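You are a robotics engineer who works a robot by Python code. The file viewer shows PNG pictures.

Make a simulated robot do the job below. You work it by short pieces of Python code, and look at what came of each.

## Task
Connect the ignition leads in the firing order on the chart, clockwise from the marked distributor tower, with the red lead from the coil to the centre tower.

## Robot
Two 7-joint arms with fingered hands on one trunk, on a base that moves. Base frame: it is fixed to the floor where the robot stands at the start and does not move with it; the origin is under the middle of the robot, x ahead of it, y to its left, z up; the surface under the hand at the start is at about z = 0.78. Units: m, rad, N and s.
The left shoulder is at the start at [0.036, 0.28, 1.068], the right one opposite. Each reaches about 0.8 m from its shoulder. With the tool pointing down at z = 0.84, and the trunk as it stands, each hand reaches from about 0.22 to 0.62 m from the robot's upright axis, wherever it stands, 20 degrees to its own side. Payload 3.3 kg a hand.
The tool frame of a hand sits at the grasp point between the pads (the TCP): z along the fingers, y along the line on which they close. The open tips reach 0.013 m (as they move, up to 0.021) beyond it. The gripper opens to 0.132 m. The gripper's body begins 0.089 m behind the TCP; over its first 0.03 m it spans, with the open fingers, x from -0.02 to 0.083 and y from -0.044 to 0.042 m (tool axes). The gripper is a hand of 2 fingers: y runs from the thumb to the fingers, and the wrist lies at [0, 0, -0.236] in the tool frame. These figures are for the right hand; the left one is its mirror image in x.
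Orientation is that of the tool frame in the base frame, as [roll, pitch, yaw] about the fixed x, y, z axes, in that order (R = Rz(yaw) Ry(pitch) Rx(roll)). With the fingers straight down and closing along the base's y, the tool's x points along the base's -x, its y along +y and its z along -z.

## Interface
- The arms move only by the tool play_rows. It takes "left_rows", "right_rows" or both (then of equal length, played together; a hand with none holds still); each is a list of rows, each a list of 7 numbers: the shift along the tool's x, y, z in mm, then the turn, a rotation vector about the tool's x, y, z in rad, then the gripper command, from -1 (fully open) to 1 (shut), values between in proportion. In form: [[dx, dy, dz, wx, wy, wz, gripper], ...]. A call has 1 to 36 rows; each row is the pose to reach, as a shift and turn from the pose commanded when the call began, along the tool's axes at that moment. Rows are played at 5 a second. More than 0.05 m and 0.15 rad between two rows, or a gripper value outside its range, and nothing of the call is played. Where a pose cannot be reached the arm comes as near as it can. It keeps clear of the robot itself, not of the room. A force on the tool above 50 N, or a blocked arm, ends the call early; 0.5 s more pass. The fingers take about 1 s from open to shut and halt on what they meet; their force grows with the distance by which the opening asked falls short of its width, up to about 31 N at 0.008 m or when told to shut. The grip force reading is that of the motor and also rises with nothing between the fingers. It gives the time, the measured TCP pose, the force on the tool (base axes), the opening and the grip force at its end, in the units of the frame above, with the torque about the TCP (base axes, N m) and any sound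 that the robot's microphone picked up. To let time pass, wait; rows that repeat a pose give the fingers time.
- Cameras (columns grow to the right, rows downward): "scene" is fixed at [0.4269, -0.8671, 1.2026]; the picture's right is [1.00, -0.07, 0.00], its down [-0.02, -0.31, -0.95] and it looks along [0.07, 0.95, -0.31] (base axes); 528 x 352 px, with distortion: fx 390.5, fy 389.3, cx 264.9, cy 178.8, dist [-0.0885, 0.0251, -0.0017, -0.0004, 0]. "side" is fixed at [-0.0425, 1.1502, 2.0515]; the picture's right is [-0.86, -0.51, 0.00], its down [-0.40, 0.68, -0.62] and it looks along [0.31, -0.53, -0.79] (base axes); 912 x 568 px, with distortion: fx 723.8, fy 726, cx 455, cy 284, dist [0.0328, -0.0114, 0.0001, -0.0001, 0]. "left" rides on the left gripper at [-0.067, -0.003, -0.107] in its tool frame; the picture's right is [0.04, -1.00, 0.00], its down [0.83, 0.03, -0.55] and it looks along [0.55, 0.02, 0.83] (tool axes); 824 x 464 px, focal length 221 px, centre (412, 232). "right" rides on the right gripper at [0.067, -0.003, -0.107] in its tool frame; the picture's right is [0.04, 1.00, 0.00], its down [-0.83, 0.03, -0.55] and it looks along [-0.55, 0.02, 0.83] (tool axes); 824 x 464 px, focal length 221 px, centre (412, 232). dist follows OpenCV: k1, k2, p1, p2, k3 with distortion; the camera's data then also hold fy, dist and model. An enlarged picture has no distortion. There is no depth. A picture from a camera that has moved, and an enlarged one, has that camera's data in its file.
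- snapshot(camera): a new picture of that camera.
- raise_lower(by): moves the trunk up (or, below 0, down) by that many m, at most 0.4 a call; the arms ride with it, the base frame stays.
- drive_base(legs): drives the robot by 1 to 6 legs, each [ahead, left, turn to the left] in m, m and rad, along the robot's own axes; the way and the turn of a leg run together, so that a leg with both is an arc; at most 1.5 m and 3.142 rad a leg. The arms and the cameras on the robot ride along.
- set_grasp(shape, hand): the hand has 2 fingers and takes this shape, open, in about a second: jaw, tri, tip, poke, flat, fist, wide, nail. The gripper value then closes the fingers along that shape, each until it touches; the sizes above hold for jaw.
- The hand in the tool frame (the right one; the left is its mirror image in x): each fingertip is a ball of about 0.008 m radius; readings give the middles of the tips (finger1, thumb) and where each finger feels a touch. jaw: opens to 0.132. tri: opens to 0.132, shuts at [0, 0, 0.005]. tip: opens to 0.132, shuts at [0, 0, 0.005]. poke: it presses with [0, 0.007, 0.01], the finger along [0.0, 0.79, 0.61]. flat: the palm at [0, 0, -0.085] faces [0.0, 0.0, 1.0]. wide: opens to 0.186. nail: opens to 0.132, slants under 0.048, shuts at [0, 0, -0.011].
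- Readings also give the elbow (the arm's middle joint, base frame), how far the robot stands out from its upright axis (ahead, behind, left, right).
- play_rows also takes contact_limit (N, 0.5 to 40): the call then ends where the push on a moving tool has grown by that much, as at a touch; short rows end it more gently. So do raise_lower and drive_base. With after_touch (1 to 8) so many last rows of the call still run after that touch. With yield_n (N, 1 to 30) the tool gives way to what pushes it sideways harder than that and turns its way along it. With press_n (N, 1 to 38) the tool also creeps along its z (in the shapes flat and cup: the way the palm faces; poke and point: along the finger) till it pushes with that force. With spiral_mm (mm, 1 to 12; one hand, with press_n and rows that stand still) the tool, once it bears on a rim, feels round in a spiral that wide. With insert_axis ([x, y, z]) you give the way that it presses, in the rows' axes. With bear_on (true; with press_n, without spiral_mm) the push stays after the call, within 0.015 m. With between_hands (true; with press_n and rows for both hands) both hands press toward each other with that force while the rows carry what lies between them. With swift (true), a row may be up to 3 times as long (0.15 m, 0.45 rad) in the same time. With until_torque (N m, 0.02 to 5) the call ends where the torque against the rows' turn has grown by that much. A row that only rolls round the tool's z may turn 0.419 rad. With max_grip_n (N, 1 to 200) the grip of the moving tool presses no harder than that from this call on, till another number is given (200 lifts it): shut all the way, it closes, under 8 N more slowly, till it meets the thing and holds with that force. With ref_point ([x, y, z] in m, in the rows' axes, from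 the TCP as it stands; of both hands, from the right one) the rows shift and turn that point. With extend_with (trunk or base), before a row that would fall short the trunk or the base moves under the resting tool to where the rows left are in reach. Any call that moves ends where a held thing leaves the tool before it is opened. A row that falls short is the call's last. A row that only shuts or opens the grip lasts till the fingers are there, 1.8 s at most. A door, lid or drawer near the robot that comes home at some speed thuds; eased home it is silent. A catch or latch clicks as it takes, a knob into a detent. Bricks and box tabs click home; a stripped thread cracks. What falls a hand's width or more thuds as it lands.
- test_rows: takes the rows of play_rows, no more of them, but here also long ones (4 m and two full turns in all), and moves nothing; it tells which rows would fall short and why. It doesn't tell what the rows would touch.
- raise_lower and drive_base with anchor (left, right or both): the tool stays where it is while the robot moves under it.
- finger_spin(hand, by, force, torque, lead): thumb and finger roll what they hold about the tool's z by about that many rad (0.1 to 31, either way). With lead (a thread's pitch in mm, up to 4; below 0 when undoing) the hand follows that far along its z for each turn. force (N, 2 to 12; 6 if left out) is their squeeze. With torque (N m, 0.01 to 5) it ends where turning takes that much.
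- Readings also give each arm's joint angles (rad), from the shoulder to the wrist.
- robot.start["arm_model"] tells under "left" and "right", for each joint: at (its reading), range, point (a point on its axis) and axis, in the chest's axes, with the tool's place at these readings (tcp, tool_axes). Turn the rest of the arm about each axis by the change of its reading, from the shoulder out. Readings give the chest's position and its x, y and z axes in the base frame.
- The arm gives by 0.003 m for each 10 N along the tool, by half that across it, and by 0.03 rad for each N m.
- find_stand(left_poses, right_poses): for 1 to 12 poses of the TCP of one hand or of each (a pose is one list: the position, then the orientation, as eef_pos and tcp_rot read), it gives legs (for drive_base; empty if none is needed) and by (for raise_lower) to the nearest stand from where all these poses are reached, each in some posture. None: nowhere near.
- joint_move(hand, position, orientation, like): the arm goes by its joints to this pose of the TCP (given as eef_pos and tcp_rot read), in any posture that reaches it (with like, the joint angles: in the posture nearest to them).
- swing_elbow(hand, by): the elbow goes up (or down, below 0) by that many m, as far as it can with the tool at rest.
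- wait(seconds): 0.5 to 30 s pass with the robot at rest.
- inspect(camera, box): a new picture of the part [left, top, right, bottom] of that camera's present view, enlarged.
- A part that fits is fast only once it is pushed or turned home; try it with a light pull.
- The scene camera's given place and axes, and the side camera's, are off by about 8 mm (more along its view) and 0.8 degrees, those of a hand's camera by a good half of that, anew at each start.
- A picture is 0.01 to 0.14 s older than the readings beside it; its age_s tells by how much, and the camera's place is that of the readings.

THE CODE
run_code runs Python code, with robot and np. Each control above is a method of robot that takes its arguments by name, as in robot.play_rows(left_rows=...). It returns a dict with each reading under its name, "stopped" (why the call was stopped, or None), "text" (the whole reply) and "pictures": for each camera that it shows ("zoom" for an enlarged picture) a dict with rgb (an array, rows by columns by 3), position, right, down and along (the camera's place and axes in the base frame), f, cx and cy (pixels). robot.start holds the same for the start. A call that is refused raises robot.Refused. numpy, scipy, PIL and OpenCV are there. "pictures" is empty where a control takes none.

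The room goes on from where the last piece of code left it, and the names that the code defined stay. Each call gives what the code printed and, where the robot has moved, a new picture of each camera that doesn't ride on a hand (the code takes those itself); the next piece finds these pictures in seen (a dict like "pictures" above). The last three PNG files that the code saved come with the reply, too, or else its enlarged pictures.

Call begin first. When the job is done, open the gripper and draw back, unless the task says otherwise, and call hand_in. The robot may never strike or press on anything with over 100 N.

Request:
begin()

```text
The code runs in /workdir/runs/start0.
time: 0.0
left_eef_pos: [0.3762, 0.1612, 0.9273]
left_tcp_rot: [3.141, -0.002, -3.141]
left_wrist_force: [-0.5, -0.8, -0.9]
left_ft_torque: [0.02, -0.02, 0.0]
left_opening: 0.1317
left_finger_force: 0.1
left_shape: jaw
left_fingertips: [[-0.0008, 0.0741, 0.0056], [0.0009, -0.0753, 0.0046]]
left_joint angles: [2.257, 0.323, -1.768, 1.777, -1.461, 0.564, -1.714]
left_elbow: [0.274, 0.3459, 1.2253]
right_eef_pos: [0.3688, -0.1767, 0.9176]
right_tcp_rot: [3.141, -0.004, -3.141]
right_wrist_force: [1.4, -0.2, 0.3]
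right_ft_torque: [0.01, 0.01, 0.01]
right_opening: 0.132
right_finger_force: 0.0
right_shape: jaw
right_fingertips: [[0.0002, 0.0746, 0.0043], [-0.0002, -0.0742, 0.0057]]
right_joint angles: [2.234, 0.382, -1.756, 1.854, -1.461, 0.531, 1.45]
right_elbow: [0.2723, -0.3625, 1.2179]
trunk travel left (down, up): [-0.35, 0.411]
robot x, y, heading: [-0.0005, 0.0, 0.003]
stands out: [0.467, 0.28, 0.404, 0.421]
chest position: [0.0187, -0.0006, 1.0696]
chest axes: [[0.9969, 0.0, -0.0785], [0.0, 1.0, 0.0], [0.0785, 0.0, 0.9969]]
at 0 s; pictures: scene, side
```

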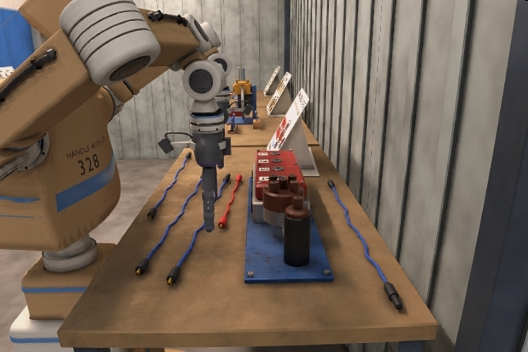

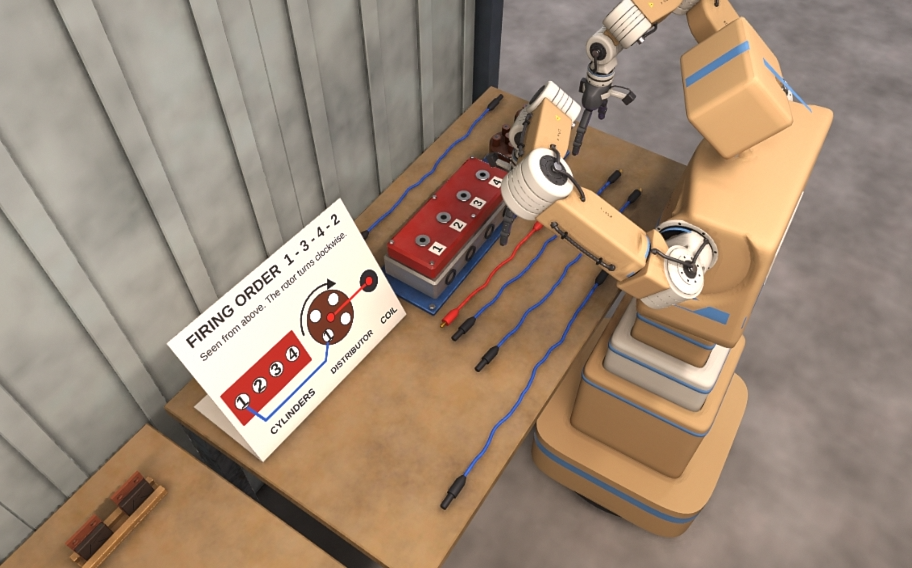

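```python
from PIL import Image
import numpy as np
def save(p,name):
    Image.fromarray(p['rgb']).save(name)
print(robot.start.keys())
print(robot.start['arm_model'])
L=robot.snapshot(camera='left'); R=robot.snapshot(camera='right')
print(L.keys()); print(L['text'])
save(L['pictures']['left'],'l.png'); save(R['pictures']['right'],'r.png')
z=robot.inspect(camera='side',box=[160,190,420,470]); save(z['pictures']['zoom'],'z.png')
print({k:v for k,v in z['pictures']['zoom'].items() if k!='rgb'})
```

```text
dict_keys(['stopped', 'text', 'time', 'left_eef_pos', 'left_tcp_rot', 'left_wrist_force', 'left_ft_torque', 'left_opening', 'left_finger_force', 'left_shape', 'left_fingertips', 'left_joint angles', 'left_elbow', 'right_eef_pos', 'right_tcp_rot', 'right_wrist_force', 'right_ft_torque', 'right_opening', 'right_finger_force', 'right_shape', 'right_fingertips', 'right_joint angles', 'right_elbow', 'trunk travel left (down, up)', 'robot x, y, heading', 'stands out', 'chest position', 'chest axes', 'pictures', 'arm_model'])
{'left': {'at': [2.25723, 0.32254, -1.76767, 1.77605, -1.46014, 0.56426, -1.71409], 'range': [[-1.15192, 2.96706], [-0.40143, 2.56563], [-2.56563, 2.56563], [0.03491, 2.51327], [-1.46608, 1.46608], [-2.00713, 2.00713], [-3.00197, 3.00197]], 'point': [[0.0179, 0.2142, -0.0011], [0.0179, 0.2803, -0.0011], [0.0819, 0.308, 0.0515], [0.2415, 0.3463, 0.1757], [0.305, 0.1566, 0.1774], [0.3471, 0.162, 0.1207], [0.3514, 0.162, 0.0659]], 'axis': [[0.0, -1.0, 0.0], [-0.6354, 0.0, 0.7722], [-0.7324, -0.3171, -0.6026], [0.5752, 0.1855, -0.7967], [-0.7912, -0.1209, -0.5995], [-0.1427, 0.9897, -0.0112], [-0.0794, -0.0001, 0.9968]], 'slides': [False, False, False, False, False, False, False], 'tcp': [0.3658, 0.162, -0.1149], 'tool_axes': [[-0.9968, -0.0004, -0.0794], [-0.0004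, 1.0, 0.0001], [0.0794, 0.0001, -0.9968]]}, 'right': {'at': [2.23437, 0.3824, -1.7558, 1.85424, -1.46014, 0.53145, 1.45089], 'range': [[-1.15192, 2.96706], [-0.40143, 2.56563], [-2.56563, 2.56563], [0.03491, 2.51327], [-1.46608, 1.46608], [-2.00713, 2.00713], [-3.00197, 3.00197]], 'point': [[0.0179, -0.2141, -0.0011], [0.0179, -0.2802, -0.0011], [0.0817, -0.3128, 0.049], [0.2418, -0.363, 0.1681], [0.3009, -0.1719, 0.1681], [0.3412, -0.1762, 0.1101], [0.3456, -0.1763, 0.0552]], 'axis': [[0.0, -1.0, 0.0], [0.6175, 0.0, -0.7866], [0.7298, -0.3731, 0.5729], [-0.5529, 0.1707, 0.8155], [0.8131, -0.1032, 0.5729], [0.1198, 0.9928, 0.0088], [0.0791, -0.0007, -0.9969]], 'slides': [False, False, False, False, False, False, False], 'tcp': [0.3599, -0.1764, -0.1255], 'tool_axes': [[-0.9969, 0.0005, -0.0791], [0.0006, 1.0, -0.0007], [0.0791, -0.0007, -0.9969]]}}
dict_keys(['stopped', 'text', 'taken', 'pictures'])
taken
{'position': array([-0.0425,  1.1502,  2.0515]), 'right': array([-0.8625, -0.5061,  0.    ]), 'down': array([-0.3984,  0.679 , -0.6166]), 'along': array([ 0.3121, -0.5318, -0.7872]), 'f': 1484.6, 'cx': 792.6, 'cy': 192.0, 'age_s': 0.123}
at 0 s; pictures: l.png, r.png, z.png
```

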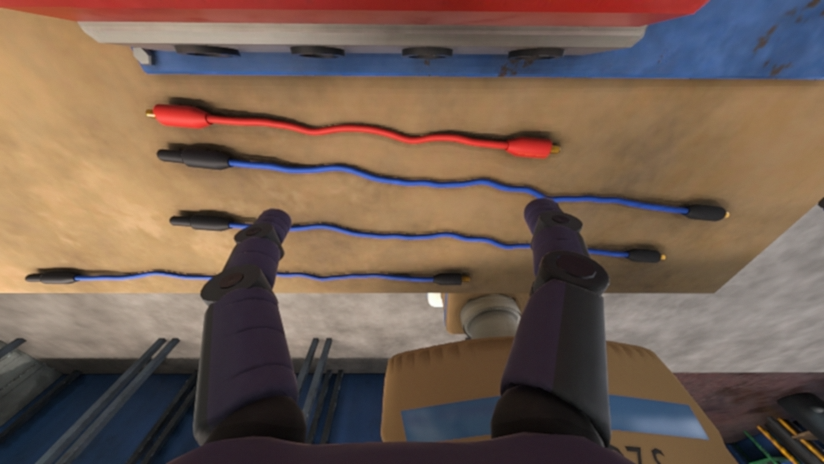

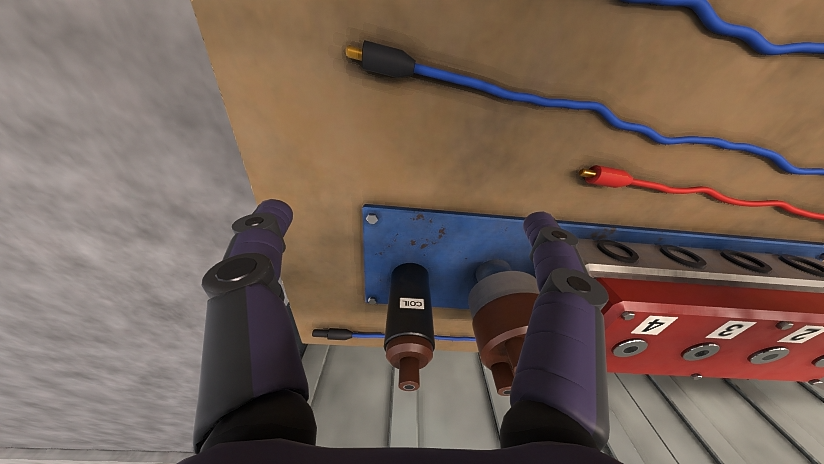

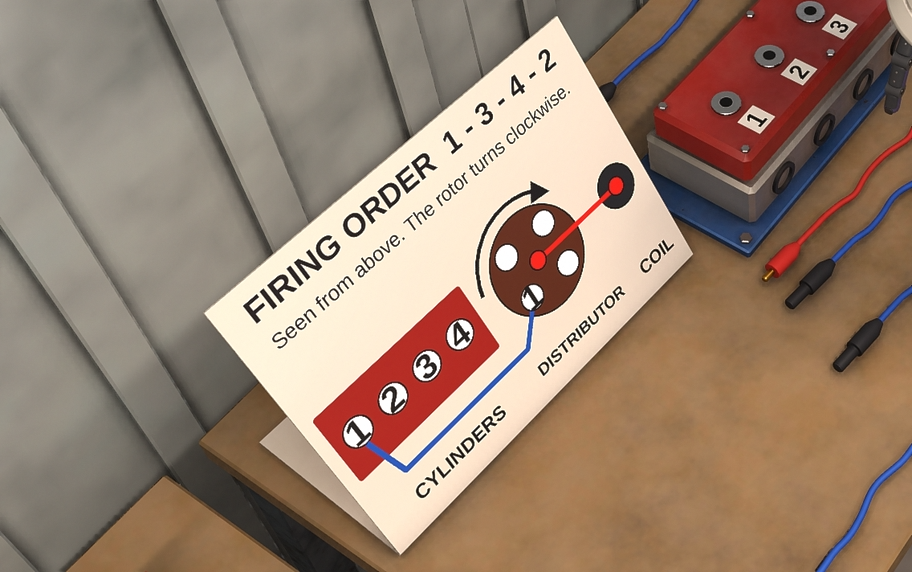

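```python
z=robot.inspect(camera='scene',box=[225,135,345,285]); save(z['pictures']['zoom'],'z1.png')
z=robot.inspect(camera='side',box=[370,90,660,380]); save(z['pictures']['zoom'],'z2.png')
z=robot.inspect(camera='right',box=[340,180,660,420]); save(z['pictures']['zoom'],'z3.png')
for c in (L['pictures']['left'],R['pictures']['right'],robot.start['pictures']['scene'],robot.start['pictures']['side']):
    print({k:v for k,v in c.items() if k!='rgb'})
```

```text
{'position': array([0.443 , 0.1595, 1.0345]), 'right': array([-4.070e-02, -9.992e-01, -1.000e-04]), 'down': array([-0.8321,  0.0338,  0.5536]), 'along': array([-0.5531,  0.0226, -0.8328]), 'f': 221.4, 'cx': 412.0, 'cy': 232.0, 'age_s': 0.043}
{'position': array([ 0.3025, -0.1795,  1.0238]), 'right': array([-4.000e-02,  9.992e-01, -8.000e-04]), 'down': array([0.8329, 0.0338, 0.5524]), 'along': array([ 0.5521,  0.0214, -0.8336]), 'f': 221.4, 'cx': 412.0, 'cy': 232.0, 'age_s': 0.031}
{'position': array([ 0.4269, -0.8671,  1.2026]), 'right': array([ 0.9973, -0.0728,  0.    ]), 'down': array([-0.0227, -0.3107, -0.9502]), 'along': array([ 0.0692,  0.9477, -0.3116]), 'f': 390.5, 'cx': 264.9, 'cy': 178.8, 'fy': 389.3, 'dist': array([-0.0885,  0.0251, -0.0017, -0.0004,  0.    ]), 'model': 'radial', 'age_s': 0.121}
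{'position': array([-0.0425,  1.1502,  2.0515]), 'right': array([-0.8625, -0.5061,  0.    ]), 'down': array([-0.3984,  0.679 , -0.6166]), 'along': array([ 0.3121, -0.5318, -0.7872]), 'f': 723.8, 'cx': 455.0, 'cy': 284.0, 'fy': 726.0, 'dist': array([ 0.0328, -0.0114,  0.0001, -0.0001,  0.    ]), 'model': 'radial', 'age_s': 0.123}
at 0 s; pictures: z1.png, z2.png, z3.png
```

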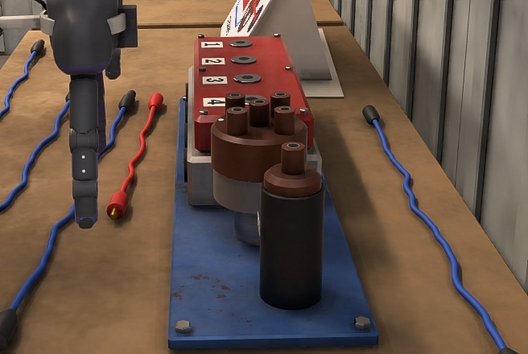

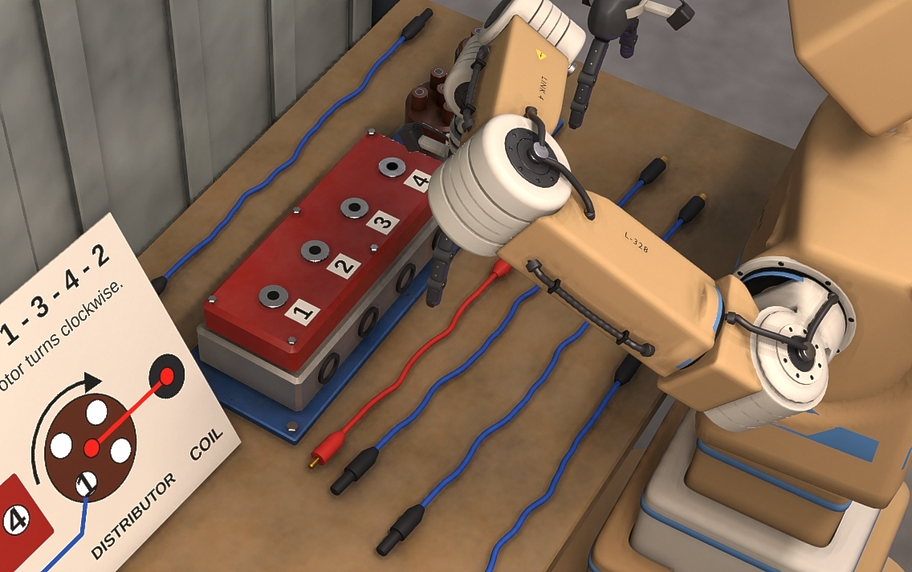

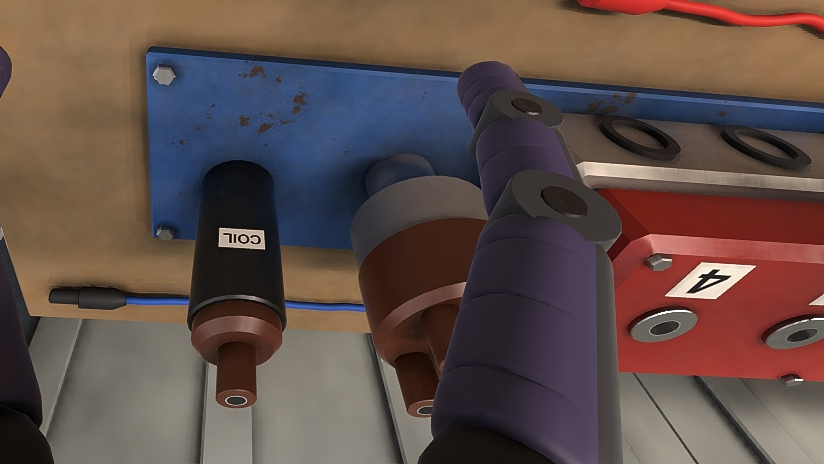

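```python
import cv2
from scipy.spatial.transform import Rotation as Rot
from scipy.optimize import least_squares
np.set_printoptions(precision=4,suppress=True,linewidth=160)
def ray(c,u,v):
    fx=c['f']; fy=c.get('fy',fx)
    if 'dist' in c:
        K=np.array([[fx,0,c['cx']],[0,fy,c['cy']],[0,0,1.]])
        x,y=cv2.undistortPoints(np.array([[[u,v]]],float),K,np.array(c['dist'],float))[0,0]
    else: x=(u-c['cx'])/fx; y=(v-c['cy'])/fy
    d=np.array(c['right'])*x+np.array(c['down'])*y+np.array(c['along'])
    return np.array(c['position']),d/np.linalg.norm(d)
def onz(c,u,v,z):
    o,d=ray(c,u,v); return o+d*(z-o[2])/d[2]
def tri(obs):
    A=np.zeros((3,3));b=np.zeros(3);rs=[]
    for c,u,v in obs:
        o,d=ray(c,u,v);M=np.eye(3)-np.outer(d,d);A+=M;b+=M@o;rs.append((o,M))
    p=np.linalg.solve(A,b)
    return p,[round(float(np.linalg.norm(M@(p-o))*1000),1) for o,M in rs]
def proj(c,p):
    q=np.array(p)-c['position'];x=q@c['right'];y=q@c['down'];z=q@c['along']
    x/=z;y/=z
    if 'dist' in c:
        k1,k2,p1,p2,k3=c['dist'];r2=x*x+y*y;s=1+k1*r2+k2*r2*r2
        x,y=x*s+2*p1*x*y+p2*(r2+2*x*x),y*s+p1*(r2+2*y*y)+2*p2*x*y
    return np.array([c['cx']+c['f']*x,c['cy']+c.get('fy',c['f'])*y])
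cl=L['pictures']['left'];cr=R['pictures']['right'];cs=robot.start['pictures']['side'];cc=robot.start['pictures']['scene']
for n,(u,v) in dict(redL=(148,114),redR=(560,149),b1L=(158,155),b1R=(730,214),b2L=(170,220),b2R=(666,257),b3L=(26,278),b3R=(470,279),edge=(300,293),plate=(300,75)).items():
    print(n,onz(cl,u,v,0.788))
for n,(u,v) in dict(b1R=(346,52),redR=(580,174),b4R=(313,333),plate=(362,206),plate2=(365,304)).items():
    print(n,onz(cr,u,v,0.788))
for n,(u,v) in dict(redL=(441,326),b1L=(454,338),b2L=(477,369),b3L=(443,507),b4R=(501,96),b4L=(363,237),b1R=(620,171),b2R=(640,190)).items():
    print('side',n,onz(cs,u,v,0.788))
print('cyl4',tri([(cr,630,348),(cs,483,175)]))
print('cyl3',tri([(cr,701,352),(cs,464,195)]))
print('coil',tri([(cr,409,386),(cc,298,197)]))
```

```text
redL [0.4296 0.4209 0.788 ]
redR [0.3794 0.0036 0.788 ]
b1L [0.3908 0.4377 0.788 ]
b1R [ 0.2903 -0.2379  0.788 ]
b2L [0.3106 0.4775 0.788 ]
b2R [ 0.221  -0.1988  0.788 ]
b3L [0.218  0.7681 0.788 ]
b3R [0.1879 0.0796 0.788 ]
edge [0.1669 0.3542 0.788 ]
plate [0.4546 0.2609 0.788 ]
b1R [ 0.2817 -0.2354  0.788 ]
redR [0.3756 0.0062 0.788 ]
b4R [ 0.6879 -0.3458  0.788 ]
plate [ 0.4241 -0.2342  0.788 ]
plate2 [ 0.6024 -0.2443  0.788 ]
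side redL [0.427 0.409 0.788]
side b1L [0.3877 0.4213 0.788 ]
side b2L [0.3093 0.4625 0.788 ]
side b3L [0.222  0.7417 0.788 ]
side b4R [ 0.6826 -0.3376  0.788 ]
side b4L [0.714  0.2855 0.788 ]
side b1R [ 0.2824 -0.2246  0.788 ]
side b2R [ 0.214  -0.1865  0.788 ]
cyl4 (array([0.5233, 0.0607, 0.8949]), [2.1, 2.1])
cyl3 (array([0.5276, 0.1402, 0.8958]), [1.3, 1.3])
coil (array([ 0.5405, -0.172 ,  0.9325]), [3.1, 3.1])
at 0 s; pictures: none, as the robot has not moved
```

```python
S={'last':robot.start}
GR={'left':-1.0,'right':-1.0}
def upd(r):
    if 'left_eef_pos' in r: S['last']=r
    return r
def pose(h):
    r=S['last']; return np.array(r[h+'_eef_pos'],float),Rot.from_euler('xyz',r[h+'_tcp_rot']).as_matrix()
def rpy(Rm): return Rot.from_matrix(Rm).as_euler('xyz')
def mkrows(h,way,grip=None,dl=0.04,da=0.12):
    p0,R0=pose(h); rows=[]; pa,Ra=p0,R0
    g=GR[h] if grip is None else grip
    for pb,Rb in way:
        pb=np.array(pb,float); Rb=Ra if Rb is None else Rb
        rv=Rot.from_matrix(Ra.T@Rb).as_rotvec()
        n=max(1,int(np.ceil(max(np.linalg.norm(pb-pa)/dl,np.linalg.norm(rv)/da))))
        for i in range(1,n+1):
            p=pa+(pb-pa)*i/n; Rm=Ra@Rot.from_rotvec(rv*i/n).as_matrix()
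            rows.append([*(R0.T@(p-p0)*1000),*Rot.from_matrix(R0.T@Rm).as_rotvec(),g])
        pa,Ra=pb,Rb
    return [[float(x) for x in r] for r in rows]
def brief(h,r=None):
    r=r or S['last']
    print(h,'t',r['time'],'pos',r[h+'_eef_pos'],'rot',r[h+'_tcp_rot'],'F',r[h+'_wrist_force'],'T',r[h+'_ft_torque'],'open',r[h+'_opening'],'gf',r[h+'_finger_force'],'stop',r['stopped'])
def move(h,p,Rm=None,grip=None,dl=0.04,da=0.12,via=(),quiet=False,**kw):
    rows=mkrows(h,list(via)+[(p,Rm)],grip,dl,da)
    if grip is not None: GR[h]=grip
    assert len(rows)<=36,len(rows)
    r=upd(robot.play_rows(**{h+'_rows':rows},**kw))
    if not quiet: brief(h,r)
    return r
def test(h,way):
    rows=mkrows(h,way,None,0.1,0.3)
    r=robot.test_rows(**{h+'_rows':rows}); print(r['text']); return r
def snap(cam,name=None):
    c=robot.snapshot(camera=cam)['pictures'][cam]
    if name: save(c,name)
    return c
def zoom(cam,box,name=None):
    c=robot.inspect(camera=cam,box=[int(round(b)) for b in box])['pictures']['zoom']
    if name: save(c,name)
    return c
Rd=np.diag([-1.,1,-1])
def Rx(a): return Rot.from_rotvec([a,0,0]).as_matrix()
def Ry(a): return Rot.from_rotvec([0,a,0]).as_matrix()
def Rz(a): return Rot.from_rotvec([0,0,a]).as_matrix()
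d2r=np.pi/180
test('right',[([0.37,-0.17,1.03],Rd),([0.52,-0.07,1.03],Rd)])
```

```text
right hand would fall short: row 4 (row 4: joint 3 at its end (1 is at the shoulder); short by 0.075 m and 0.0 rad; the last pose is in reach with the trunk moved by 0.3 m; with extend_with the robot looks for a place from which the rows are in reach)
right fingertips at the last pose, as now bent (base frame): [[0.519, 0.004, 1.024], [0.519, -0.144, 1.024]]
at 0 s; pictures: scene, side
```

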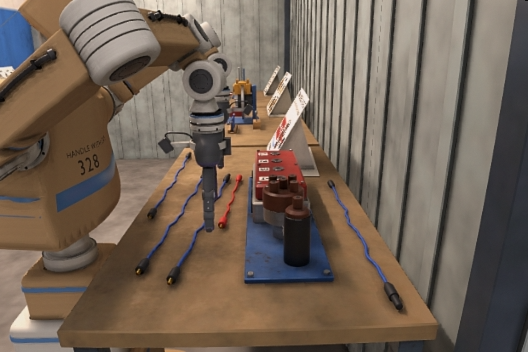

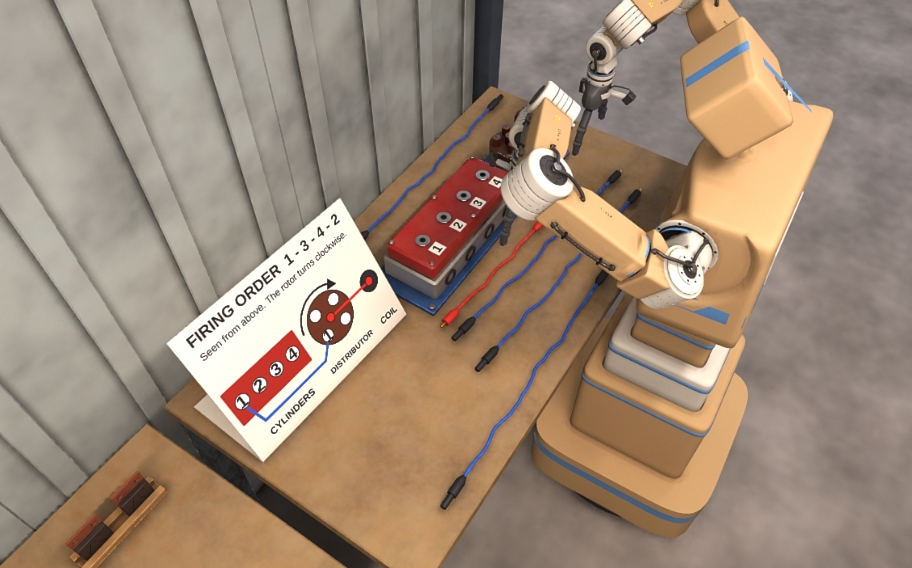

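```python
r=upd(robot.raise_lower(by=0.2)); print(r['text'])
cl1=snap('left','l.png'); cr1=snap('right','r.png')
```

```text
time: 3.0
left_eef_pos: [0.3766, 0.1622, 1.126]
left_tcp_rot: [3.141, -0.002, -3.141]
left_wrist_force: [0.1, 0.0, -1.1]
left_ft_torque: [0.0, 0.01, 0.02]
left_opening: 0.1317
left_finger_force: 0.0
left_shape: jaw
left_fingertips: [[-0.0008, 0.0741, 0.0056], [0.0009, -0.0753, 0.0046]]
left_joint angles: [2.187, 0.298, -1.798, 1.695, -1.464, 0.567, -1.78]
left_elbow: [0.2599, 0.337, 1.4246]
right_eef_pos: [0.3696, -0.1762, 1.1162]
right_tcp_rot: [3.141, -0.004, -3.141]
right_wrist_force: [-0.3, -0.1, 0.0]
right_ft_torque: [-0.03, 0.0, 0.0]
right_opening: 0.132
right_finger_force: 0.1
right_shape: jaw
right_fingertips: [[0.0002, 0.0746, 0.0043], [-0.0002, -0.0742, 0.0057]]
right_joint angles: [2.164, 0.36, -1.785, 1.778, -1.461, 0.532, 1.389]
right_elbow: [0.2603, -0.3569, 1.4183]
trunk travel left (down, up): [-0.55, 0.211]
robot x, y, heading: [-0.0005, 0.0, 0.003]
stands out: [0.468, 0.28, 0.4, 0.416]
chest position: [0.004, -0.0002, 1.2691]
chest axes: [[0.9999, 0.0, -0.0126], [0.0, 1.0, 0.0001], [0.0126, -0.0001, 0.9999]]
at 3 s; pictures: scene, side, l.png, r.png
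```

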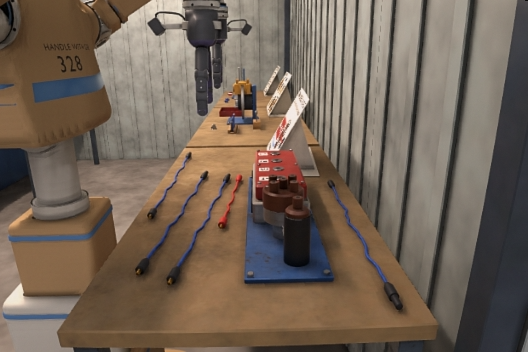

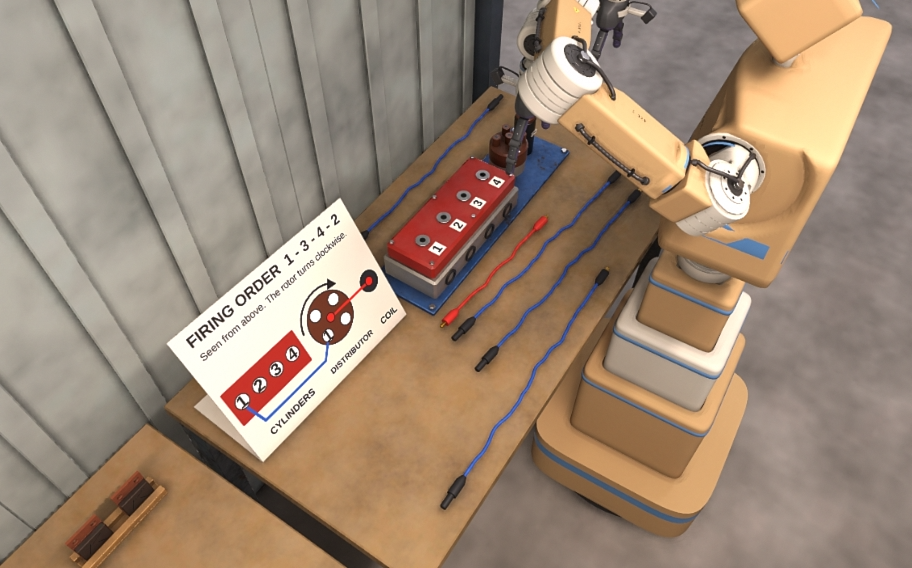

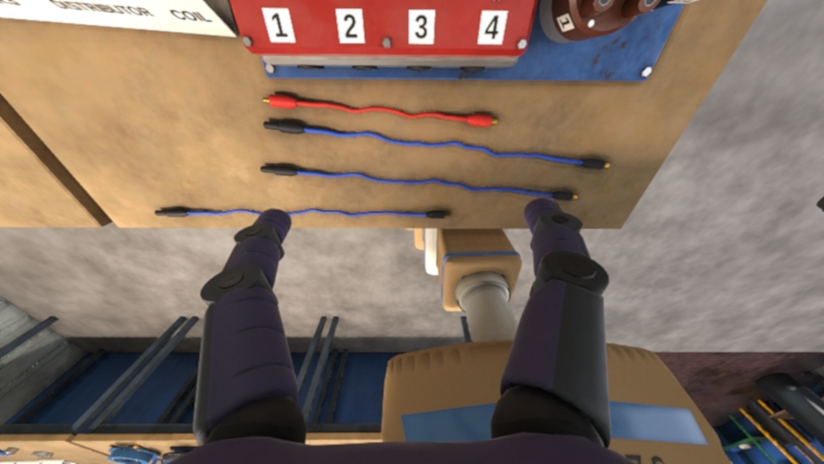

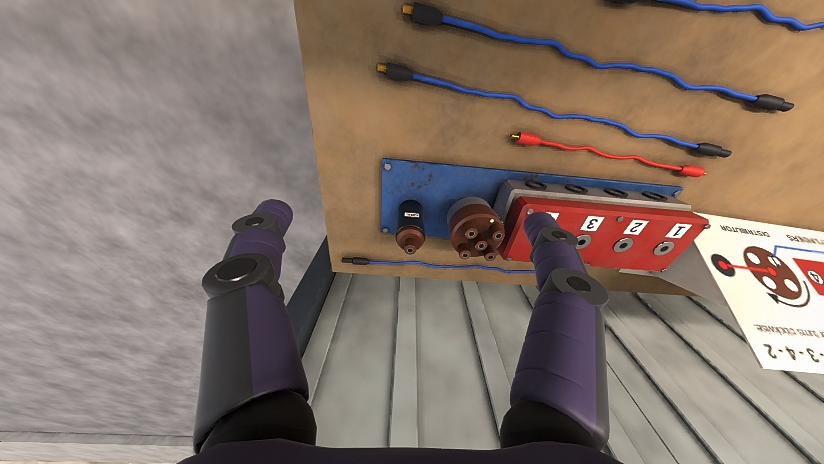

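```python
z0=zoom('right',[380,180,540,280],'z0.png')
test('right',[([0.50,-0.10,1.05],Rd)])
```

```text
every row is in reach
right fingertips at the last pose, as now bent (base frame): [[0.499, -0.026, 1.045], [0.499, -0.174, 1.046]]
at 3 s; pictures: scene, side, z0.png
```

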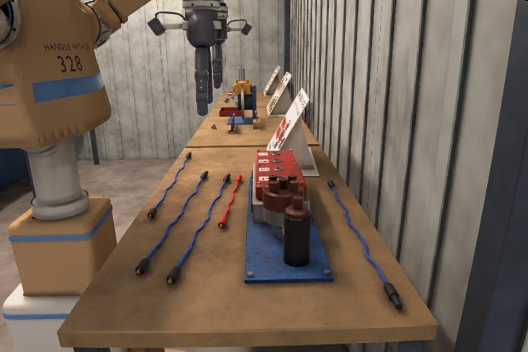

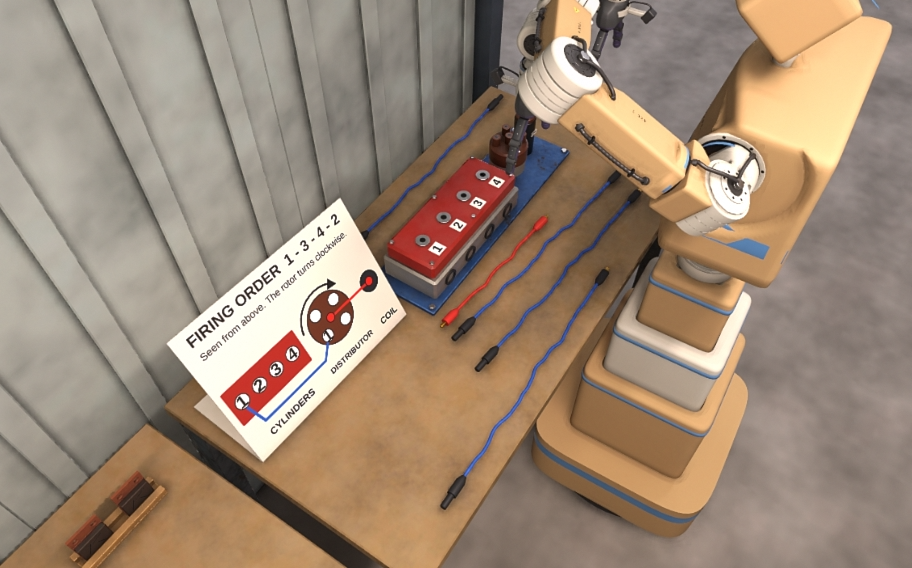

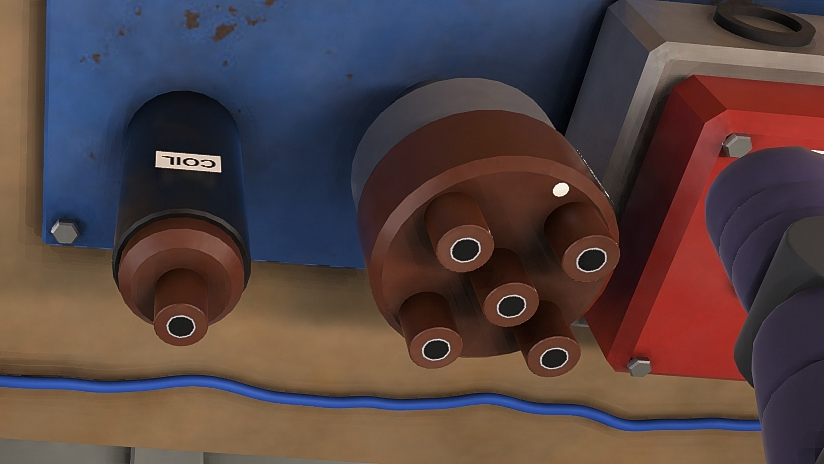

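```python
VIEWS=[]
def view(h,P,half=0.09,name=None,keep=True):
    # zoomed picture around world point P
    c=snap(h); uv=proj(c,P); d=(np.array(P)-c['position'])@c['along']
    H,W=c['rgb'].shape[:2]
    w=max(c['f']*half/d,W/12); hh=w*H/W
    u=np.clip(uv[0],w,W-w); v=np.clip(uv[1],hh,H-hh)
    z=zoom(h,[u-w,v-hh,u+w,v+hh],name)
    if h in('left','right'):
        z['tool']=pose(h); z['hand']=h
    z['full']=c
    if keep: VIEWS.append(z)
    return z
z0['tool']=pose('right'); z0['hand']='right'; VIEWS.append(z0)
move('right',[0.50,-0.09,1.04],Rd)
view('right',[0.535,-0.10,0.93],0.13,'a.png')
test('right',[([0.47,-0.10,1.02],Ry(-25*d2r)@Rd)])
```

```text
right t 5.1 pos [0.4991, -0.0904, 1.0408] rot [-3.138, 0.002, 3.138] F [-0.2, -0.8, 0.6] T [0.0, 0.0, -0.02] open 0.132 gf 0.0 stop None
every row is in reach
right fingertips at the last pose, as now bent (base frame): [[0.472, -0.026, 1.015], [0.472, -0.174, 1.015]]
at 5 s; pictures: scene, side, a.png
```

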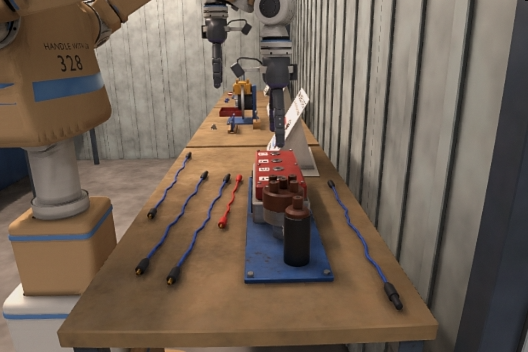

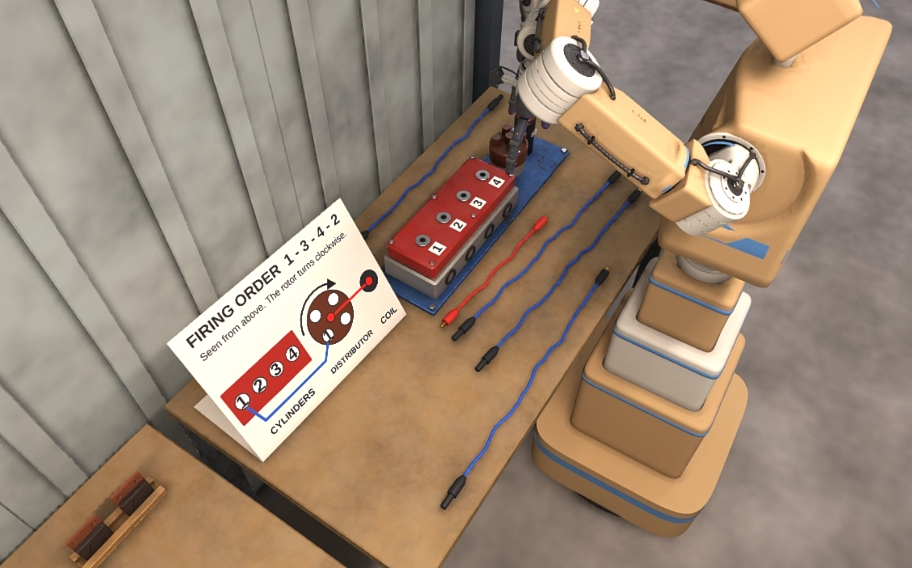

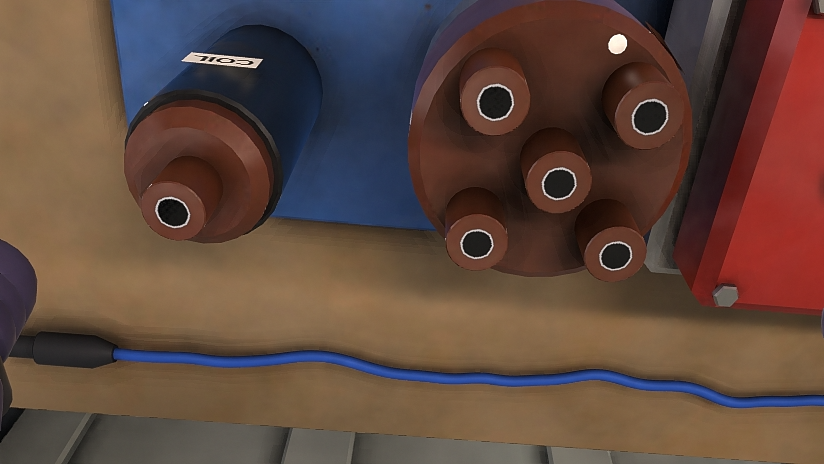

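```python
a=VIEWS[-1]
px0=dict(coil=(181,327),T2=(465,249),T1=(591,259),C=(511,306),T4=(435,349),T3=(553,357))
px1=dict(coil=(172,212),T2=(495,102),T1=(650,116),C=(558,184),T4=(476,244),T3=(615,256))
SK={}
for k in px0:
    SK[k],e=tri([(z0,*px0[k]),(a,*px1[k])]); print(k,SK[k],e)
for i,(p,Rm) in enumerate([([0.49,-0.09,1.02],Ry(-25*d2r)@Rd),([0.50,-0.12,1.03],Rz(35*d2r)@Ry(-30*d2r)@Rd),([0.50,-0.06,1.03],Rz(-30*d2r)@Ry(-10*d2r)@Rd)]):
    test('right',[(p,Rm)])
    move('right',p,Rm)
    view('right',[0.535,-0.10,0.93],0.14,'a%d.png'%i)
```

```text
coil [ 0.5282 -0.1722  0.9376] [0.6, 0.6]
T2 [ 0.4919 -0.0781  0.937 ] [0.6, 0.6]
T1 [ 0.4937 -0.0351  0.9378] [0.6, 0.6]
C [ 0.5146 -0.0579  0.9376] [0.5, 0.5]
T4 [ 0.5355 -0.0806  0.9364] [0.6, 0.6]
T3 [ 0.538 -0.037  0.936] [0.6, 0.6]
every row is in reach
right fingertips at the last pose, as now bent (base frame): [[0.492, -0.016, 1.015], [0.492, -0.164, 1.015]]
right t 6.4 pos [0.49, -0.0896, 1.0199] rot [-3.141, 0.441, -3.141] F [-0.1, -0.2, 0.2] T [-0.07, 0.04, -0.01] open 0.132 gf 0.1 stop None
every row is in reach
right fingertips at the last pose, as now bent (base frame): [[0.459, -0.059, 1.026], [0.544, -0.18, 1.025]]
right t 8.0 pos [0.4989, -0.12, 1.0306] rot [3.136, 0.522, -2.527] F [0.1, 0.3, -0.4] T [-0.02, -0.01, 0.0] open 0.132 gf 0.0 stop None
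right hand would fall short: row 4 (row 4: the arm would meet the robot's body; short by 0.003 m and 0.07 rad; the last pose is in reach with the trunk moved by 0.15 m; with extend_with the robot looks for a place from which the rows are in reach)
right fingertips at the last pose, as now bent (base frame): [[0.539, 0.003, 1.024], [0.465, -0.125, 1.024]]
right t 10.4 pos [0.5003, -0.0644, 1.0294] rot [3.135, 0.194, 2.676] F [0.9, 0.2, 0.6] T [0.02, 0.0, 0.01] open 0.132 gf 0.1 stop None
at 10 s; pictures: scene, side, a0.png, a1.png, a2.png
```

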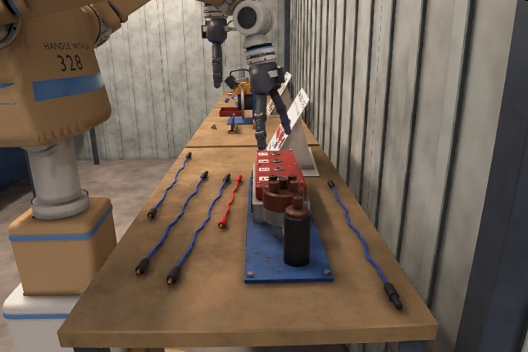

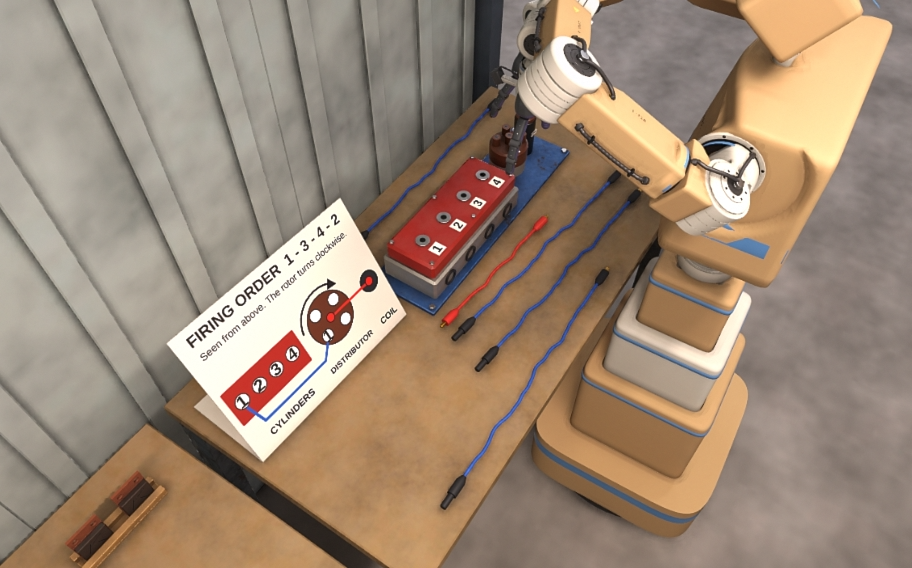

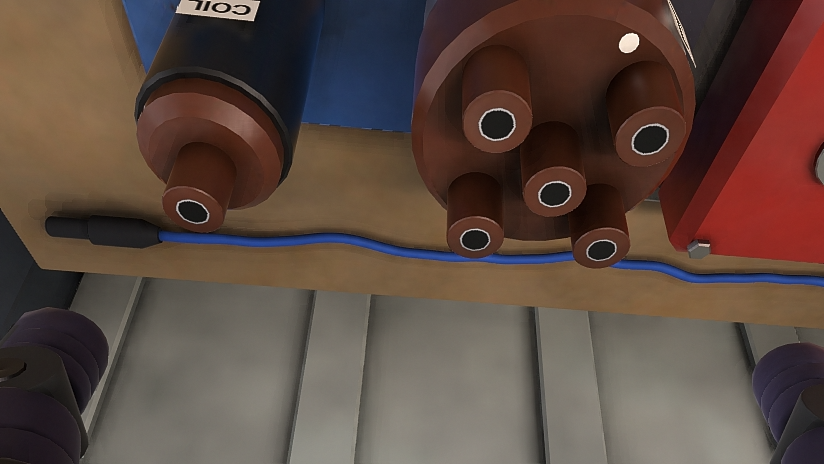

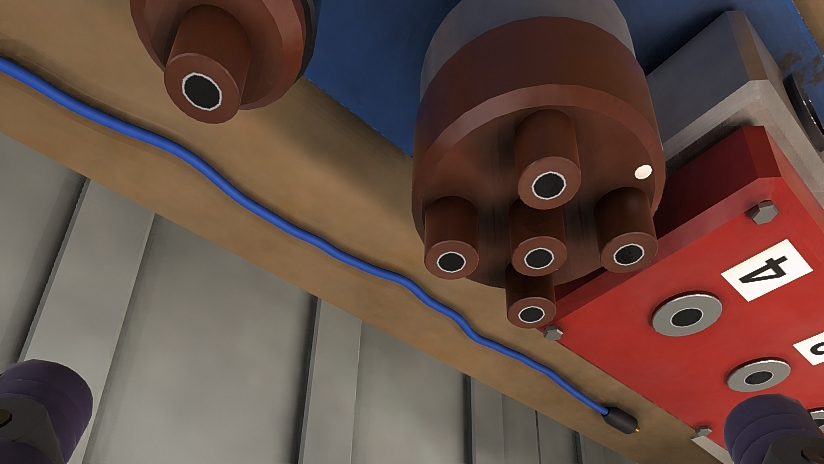

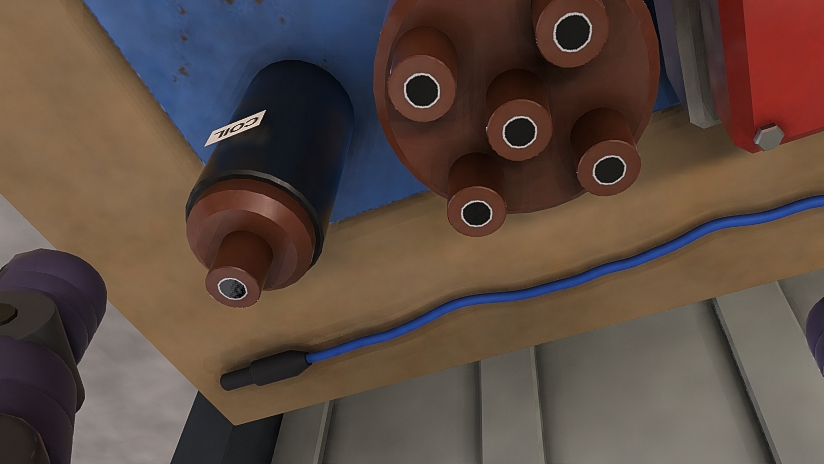

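```python
from scipy import ndimage as ndi
def hole(c,u,v,rad=30):
    g=c['rgb'].astype(float).mean(2); u=int(round(u));v=int(round(v))
    H,W=g.shape
    if not(3<u<W-3 and 3<v<H-3): return None
    x0,y0=max(0,u-rad),max(0,v-rad); s=g[y0:v+rad,x0:u+rad]
    base=np.median(g[v-2:v+3,u-2:u+3])
    m=s<base+35
    m=ndi.binary_opening(m,iterations=1)
    lab,n=ndi.label(m); l=lab[v-y0,u-x0]
    if l==0: return None
    m=ndi.binary_fill_holes(lab==l)
    if m[0].any() or m[-1].any() or m[:,0].any() or m[:,-1].any(): return None
    yy,xx=np.nonzero(m)
    return xx.mean()+x0,yy.mean()+y0,m.sum()
man=[px0,px1,
 dict(coil=(192,211),T2=(497,124),T1=(650,139),C=(554,194),T4=(475,239),T3=(601,250)),
 dict(coil=(202,91),T2=(549,185),T1=(628,254),C=(539,258),T4=(451,261),T3=(531,314),c4=(686,317),c3=(759,377)),
 dict(coil=(232,288),T2=(421,90),T1=(573,32),C=(519,132),T4=(477,213),T3=(610,170))]
OBS=[]
for c,m in zip(VIEWS,man):
    for k,(u,v) in m.items():
        h=hole(c,u,v)
        if h is None or np.hypot(h[0]-u,h[1]-v)>2.5: print('manual',k,h); h=(u,v)
        OBS.append((c,k,h[0],h[1]))
CAL={'left':np.zeros(6),'right':np.zeros(6)}
def fix(c,cal=None):
    cal=CAL[c['hand']] if cal is None else cal
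    Rc=np.array([c['right'],c['down'],c['along']]).T
    U,_,Vt=np.linalg.svd(Rc); Rc=U@Vt
    R2=Rc@Rot.from_rotvec(cal[3:]).as_matrix()
    d=dict(c); d['position']=np.array(c['position'])+Rc@cal[:3]; d['right'],d['down'],d['along']=R2.T
    return d
def bundle(OBS,init):
    keys=[k for k in init if sum(o[1]==k for o in OBS)>=2]
    ob=[o for o in OBS if o[1] in keys]
    def res(x):
        cal={'left':x[:6],'right':x[6:12]}; P=dict(zip(keys,x[12:].reshape(-1,3))); out=[]
        for c,k,u,v in ob:
            f=fix(c,cal[c['hand']]); d=(P[k]-f['position'])@f['along']
            out+=list((proj(f,P[k])-[u,v])*d/c['f']/0.0003)
        for h in cal: out+=list(cal[h][:3]/0.004)+list(cal[h][3:]/0.008)
        return np.array(out)
    x0=np.r_[CAL['left'],CAL['right'],np.ravel([init[k] for k in keys])]
    s=least_squares(res,x0,x_scale=0.001)
    r=s.fun[:-12].reshape(-1,2)*0.3
    print('rms mm',np.sqrt((r**2).mean()),'max',np.abs(r).max())
    sd=np.sqrt(np.diag(np.linalg.inv(s.jac.T@s.jac)))
    print('left',s.x[:6],sd[:6]);print('right',s.x[6:12],sd[6:12])
    P=dict(zip(keys,s.x[12:].reshape(-1,3)))
    for k,e in zip(keys,sd[12:].reshape(-1,3)): print(k,P[k],e)
    return s.x[:6],s.x[6:12],P,[(o[1],x) for o,x in zip(ob,r)]
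_,CAL['right'],SK,rr=bundle(OBS,SK)
for c in VIEWS:
    p,Rm=c['tool']; print(Rm.T@(c['position']-p),Rm.T@c['along'])
```

```text
rms mm 0.25065744256155414 max 0.6477447270321834
left [0. 0. 0. 0. 0. 0.] [0.004 0.004 0.004 0.008 0.008 0.008]
right [ 0.0003  0.0018  0.0076 -0.0029  0.0045 -0.0146] [0.0006 0.0007 0.0008 0.0027 0.0021 0.0032]
coil [ 0.5348 -0.1699  0.9331] [0.0004 0.0005 0.0007]
T2 [ 0.4974 -0.0765  0.9323] [0.0004 0.0003 0.0007]
T1 [ 0.4993 -0.0332  0.9317] [0.0003 0.0004 0.0008]
C [ 0.52   -0.0558  0.932 ] [0.0003 0.0003 0.0007]
T4 [ 0.5406 -0.0783  0.9323] [0.0003 0.0003 0.0007]
T3 [ 0.5426 -0.035   0.9317] [0.0004 0.0004 0.0008]
[ 0.066  -0.0025 -0.1063] [-0.5546  0.0218  0.8318]
[ 0.0663 -0.0038 -0.1062] [-0.5522  0.0232  0.8334]
[ 0.067  -0.0037 -0.1065] [-0.5528  0.0259  0.8328]
[ 0.0676 -0.0046 -0.105 ] [-0.5539  0.0208  0.8323]
[ 0.0665 -0.0022 -0.1058] [-0.5521  0.0239  0.8335]
at 10 s; pictures: none, as the robot has not moved
```

```python
def ok(h,way,show=True):
    rows=mkrows(h,way,None,0.1,0.3)
    t=robot.test_rows(**{h+'_rows':rows})['text']
    good='every row is in reach' in t
    if not good and show: print(t)
    return good
def go(h,p,Rm=None,via=(),**kw):
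    if not ok(h,list(via)+[(p,Rm)]): raise RuntimeError('not reachable')
    return move(h,p,Rm,via=via,**kw)
# compare: camera pose from tool reading
def fromtool(c):
    p,Rm=c['tool']; s=1 if c['hand']=='right' else -1
    d=dict(c); d['position']=p+Rm@np.array([0.0667*s,-0.0033,-0.106])
    al=np.array([-0.553*s,0.023,0.833]); al/=np.linalg.norm(al); rt=np.array([0.04,s*1.0,0]); rt-=al*(rt@al); rt/=np.linalg.norm(rt)
    d['along']=Rm@al; d['right']=Rm@rt; d['down']=Rm@np.cross(al,rt); return d
_=bundle([(fromtool(c),k,u,v) for c,k,u,v in OBS],SK)
go('right',[0.50,-0.02,1.03],Rz(30*d2r)@Ry(-15*d2r)@Rd)
view('right',[0.53,0.08,0.90],0.2,'a0.png')
go('right',[0.40,-0.30,1.08],Ry(-20*d2r)@Rd)
RdL=Rz(np.pi)@Rd
p,_=pose('left')
print(ok('left',[(p,Rz(np.pi/2)@Rd),(p,RdL)]),ok('left',[(p,Rz(-np.pi/2)@Rd),(p,RdL)]))
```

```text
rms mm 0.14941764828201368 max 0.4743796125766627
left [0. 0. 0. 0. 0. 0.] [0.004 0.004 0.004 0.008 0.008 0.008]
right [ 0.0005 -0.0011  0.004  -0.0034  0.0044 -0.0112] [0.0006 0.0007 0.0008 0.0026 0.0021 0.0031]
coil [ 0.5312 -0.1704  0.9313] [0.0004 0.0005 0.0007]
T2 [ 0.4938 -0.076   0.9307] [0.0004 0.0003 0.0007]
T1 [ 0.4958 -0.0322  0.9304] [0.0003 0.0004 0.0008]
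C [ 0.5166 -0.0551  0.9305] [0.0003 0.0003 0.0007]
T4 [ 0.5375 -0.0779  0.9306] [0.0003 0.0003 0.0007]
T3 [ 0.5396 -0.0341  0.9302] [0.0003 0.0004 0.0008]
right t 12.8 pos [0.5012, -0.0193, 1.0299] rot [3.138, 0.265, -2.616] F [-0.1, -0.1, -0.6] T [-0.04, -0.01, 0.0] open 0.132 gf 0.0 stop None
right t 15.0 pos [0.3979, -0.3015, 1.0811] rot [3.141, 0.348, 3.136] F [-0.7, -0.5, 0.1] T [-0.01, -0.01, -0.02] open 0.132 gf 0.0 stop None
left hand would fall short: row 7, 8, 9, 10, 11, 12 (row 7: joint 3, 7 at its end (1 is at the shoulder); short by 0.001 m and 0.262 rad; another posture of the arm reaches the last pose; with extend_with the robot looks for a place from which the rows are in reach)
left fingertips at the last pose, as now bent (base frame): [[0.375, 0.088, 1.121], [0.375, 0.237, 1.121]]
True False
at 15 s; pictures: scene, side, a0.png
```

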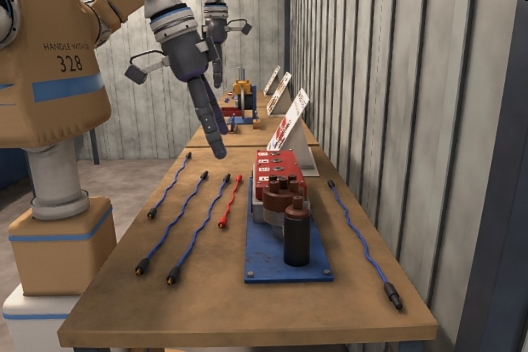

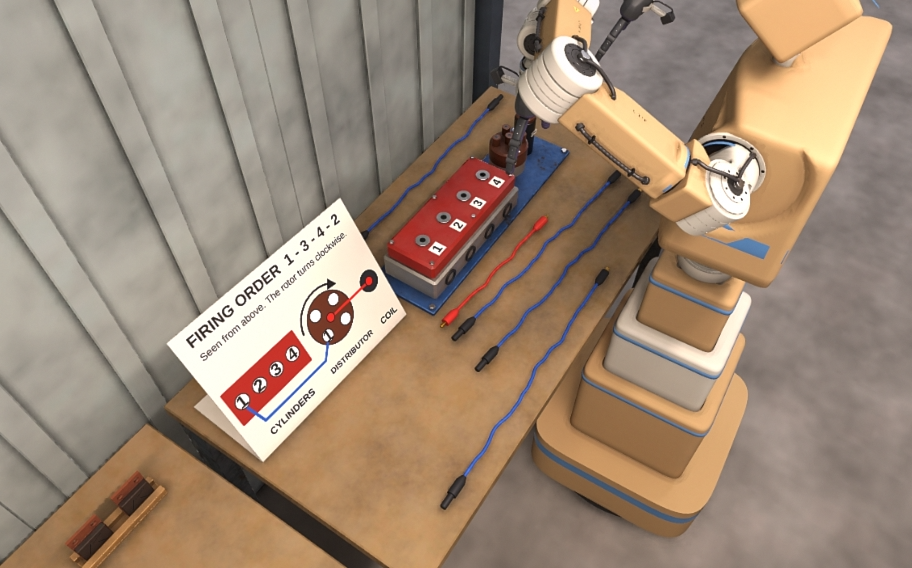

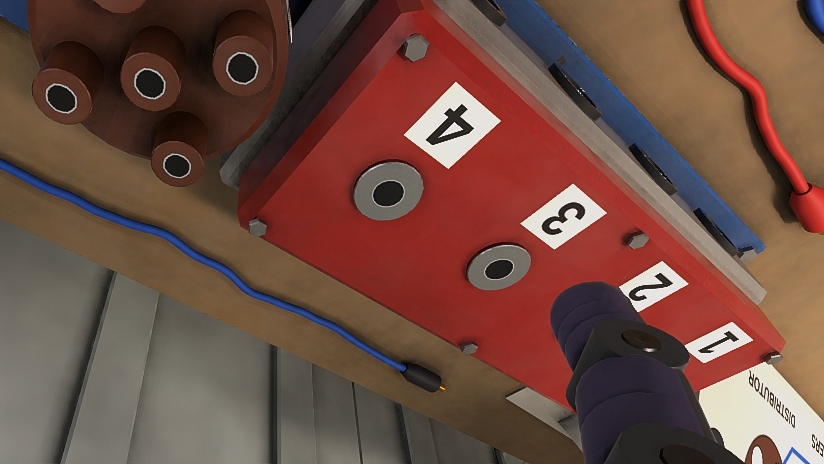

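```python
m=dict(T4=(61,98),C=(149,84),T1=(242,67),T3=(177,166),c4=(388,192),c3=(499,268))
c=VIEWS[-1]
for k,(u,v) in m.items():
    h=hole(c,u,v); print(k,h); OBS.append((c,k,h[0],h[1]))
p,_=pose('left')
go('left',p,RdL,via=[(p,Rz(np.pi/2)@Rd)])
LV=[]
for i,(p,Rm,P,hf) in enumerate([([0.50,0.18,1.06],Ry(-10*d2r)@RdL,[0.53,0.18,0.895],0.18),([0.50,0.12,1.02],Rz(-35*d2r)@Ry(-35*d2r)@RdL,[0.53,0.03,0.91],0.16),([0.50,0.0,1.03],Rz(-20*d2r)@Ry(-15*d2r)@RdL,[0.53,-0.03,0.92],0.17)]):
    go('left',p,Rm)
    LV.append(view('left',P,hf,'a%d.png'%i))
```

```text
T4 (np.float64(60.94018691588785), np.float64(98.27476635514019), np.int64(535))
C (np.float64(149.2513181019332), np.float64(83.3884007029877), np.int64(569))
T1 (np.float64(241.74795417348608), np.float64(67.90671031096562), np.int64(611))
T3 (np.float64(176.5753768844221), np.float64(165.56281407035175), np.int64(398))
c4 (np.float64(387.8870151770658), np.float64(193.11973018549747), np.int64(593))
c3 (np.float64(498.66835443037974), np.float64(268.9696202531646), np.int64(395))
left t 21.7 pos [0.375, 0.1629, 1.1247] rot [3.141, 0.001, 0.004] F [0.5, 0.3, -0.1] T [0.01, 0.0, -0.01] open 0.1317 gf 0.0 stop None
left t 23.0 pos [0.4993, 0.1786, 1.0609] rot [-3.138, -0.168, -0.003] F [-0.5, -0.9, 0.9] T [-0.01, 0.0, 0.0] open 0.1317 gf 0.0 stop None
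left t 24.9 pos [0.5013, 0.1193, 1.0216] rot [-3.134, -0.619, -0.617] F [0.4, -0.6, -0.2] T [0.0, 0.03, 0.0] open 0.1317 gf 0.0 stop None
left t 26.8 pos [0.5002, 0.0023, 1.0308] rot [-3.142, -0.261, -0.346] F [0.4, -0.6, 0.3] T [0.01, 0.01, -0.04] open 0.1317 gf 0.0 stop None
at 27 s; pictures: scene, side, a0.png, a1.png, a2.png
```

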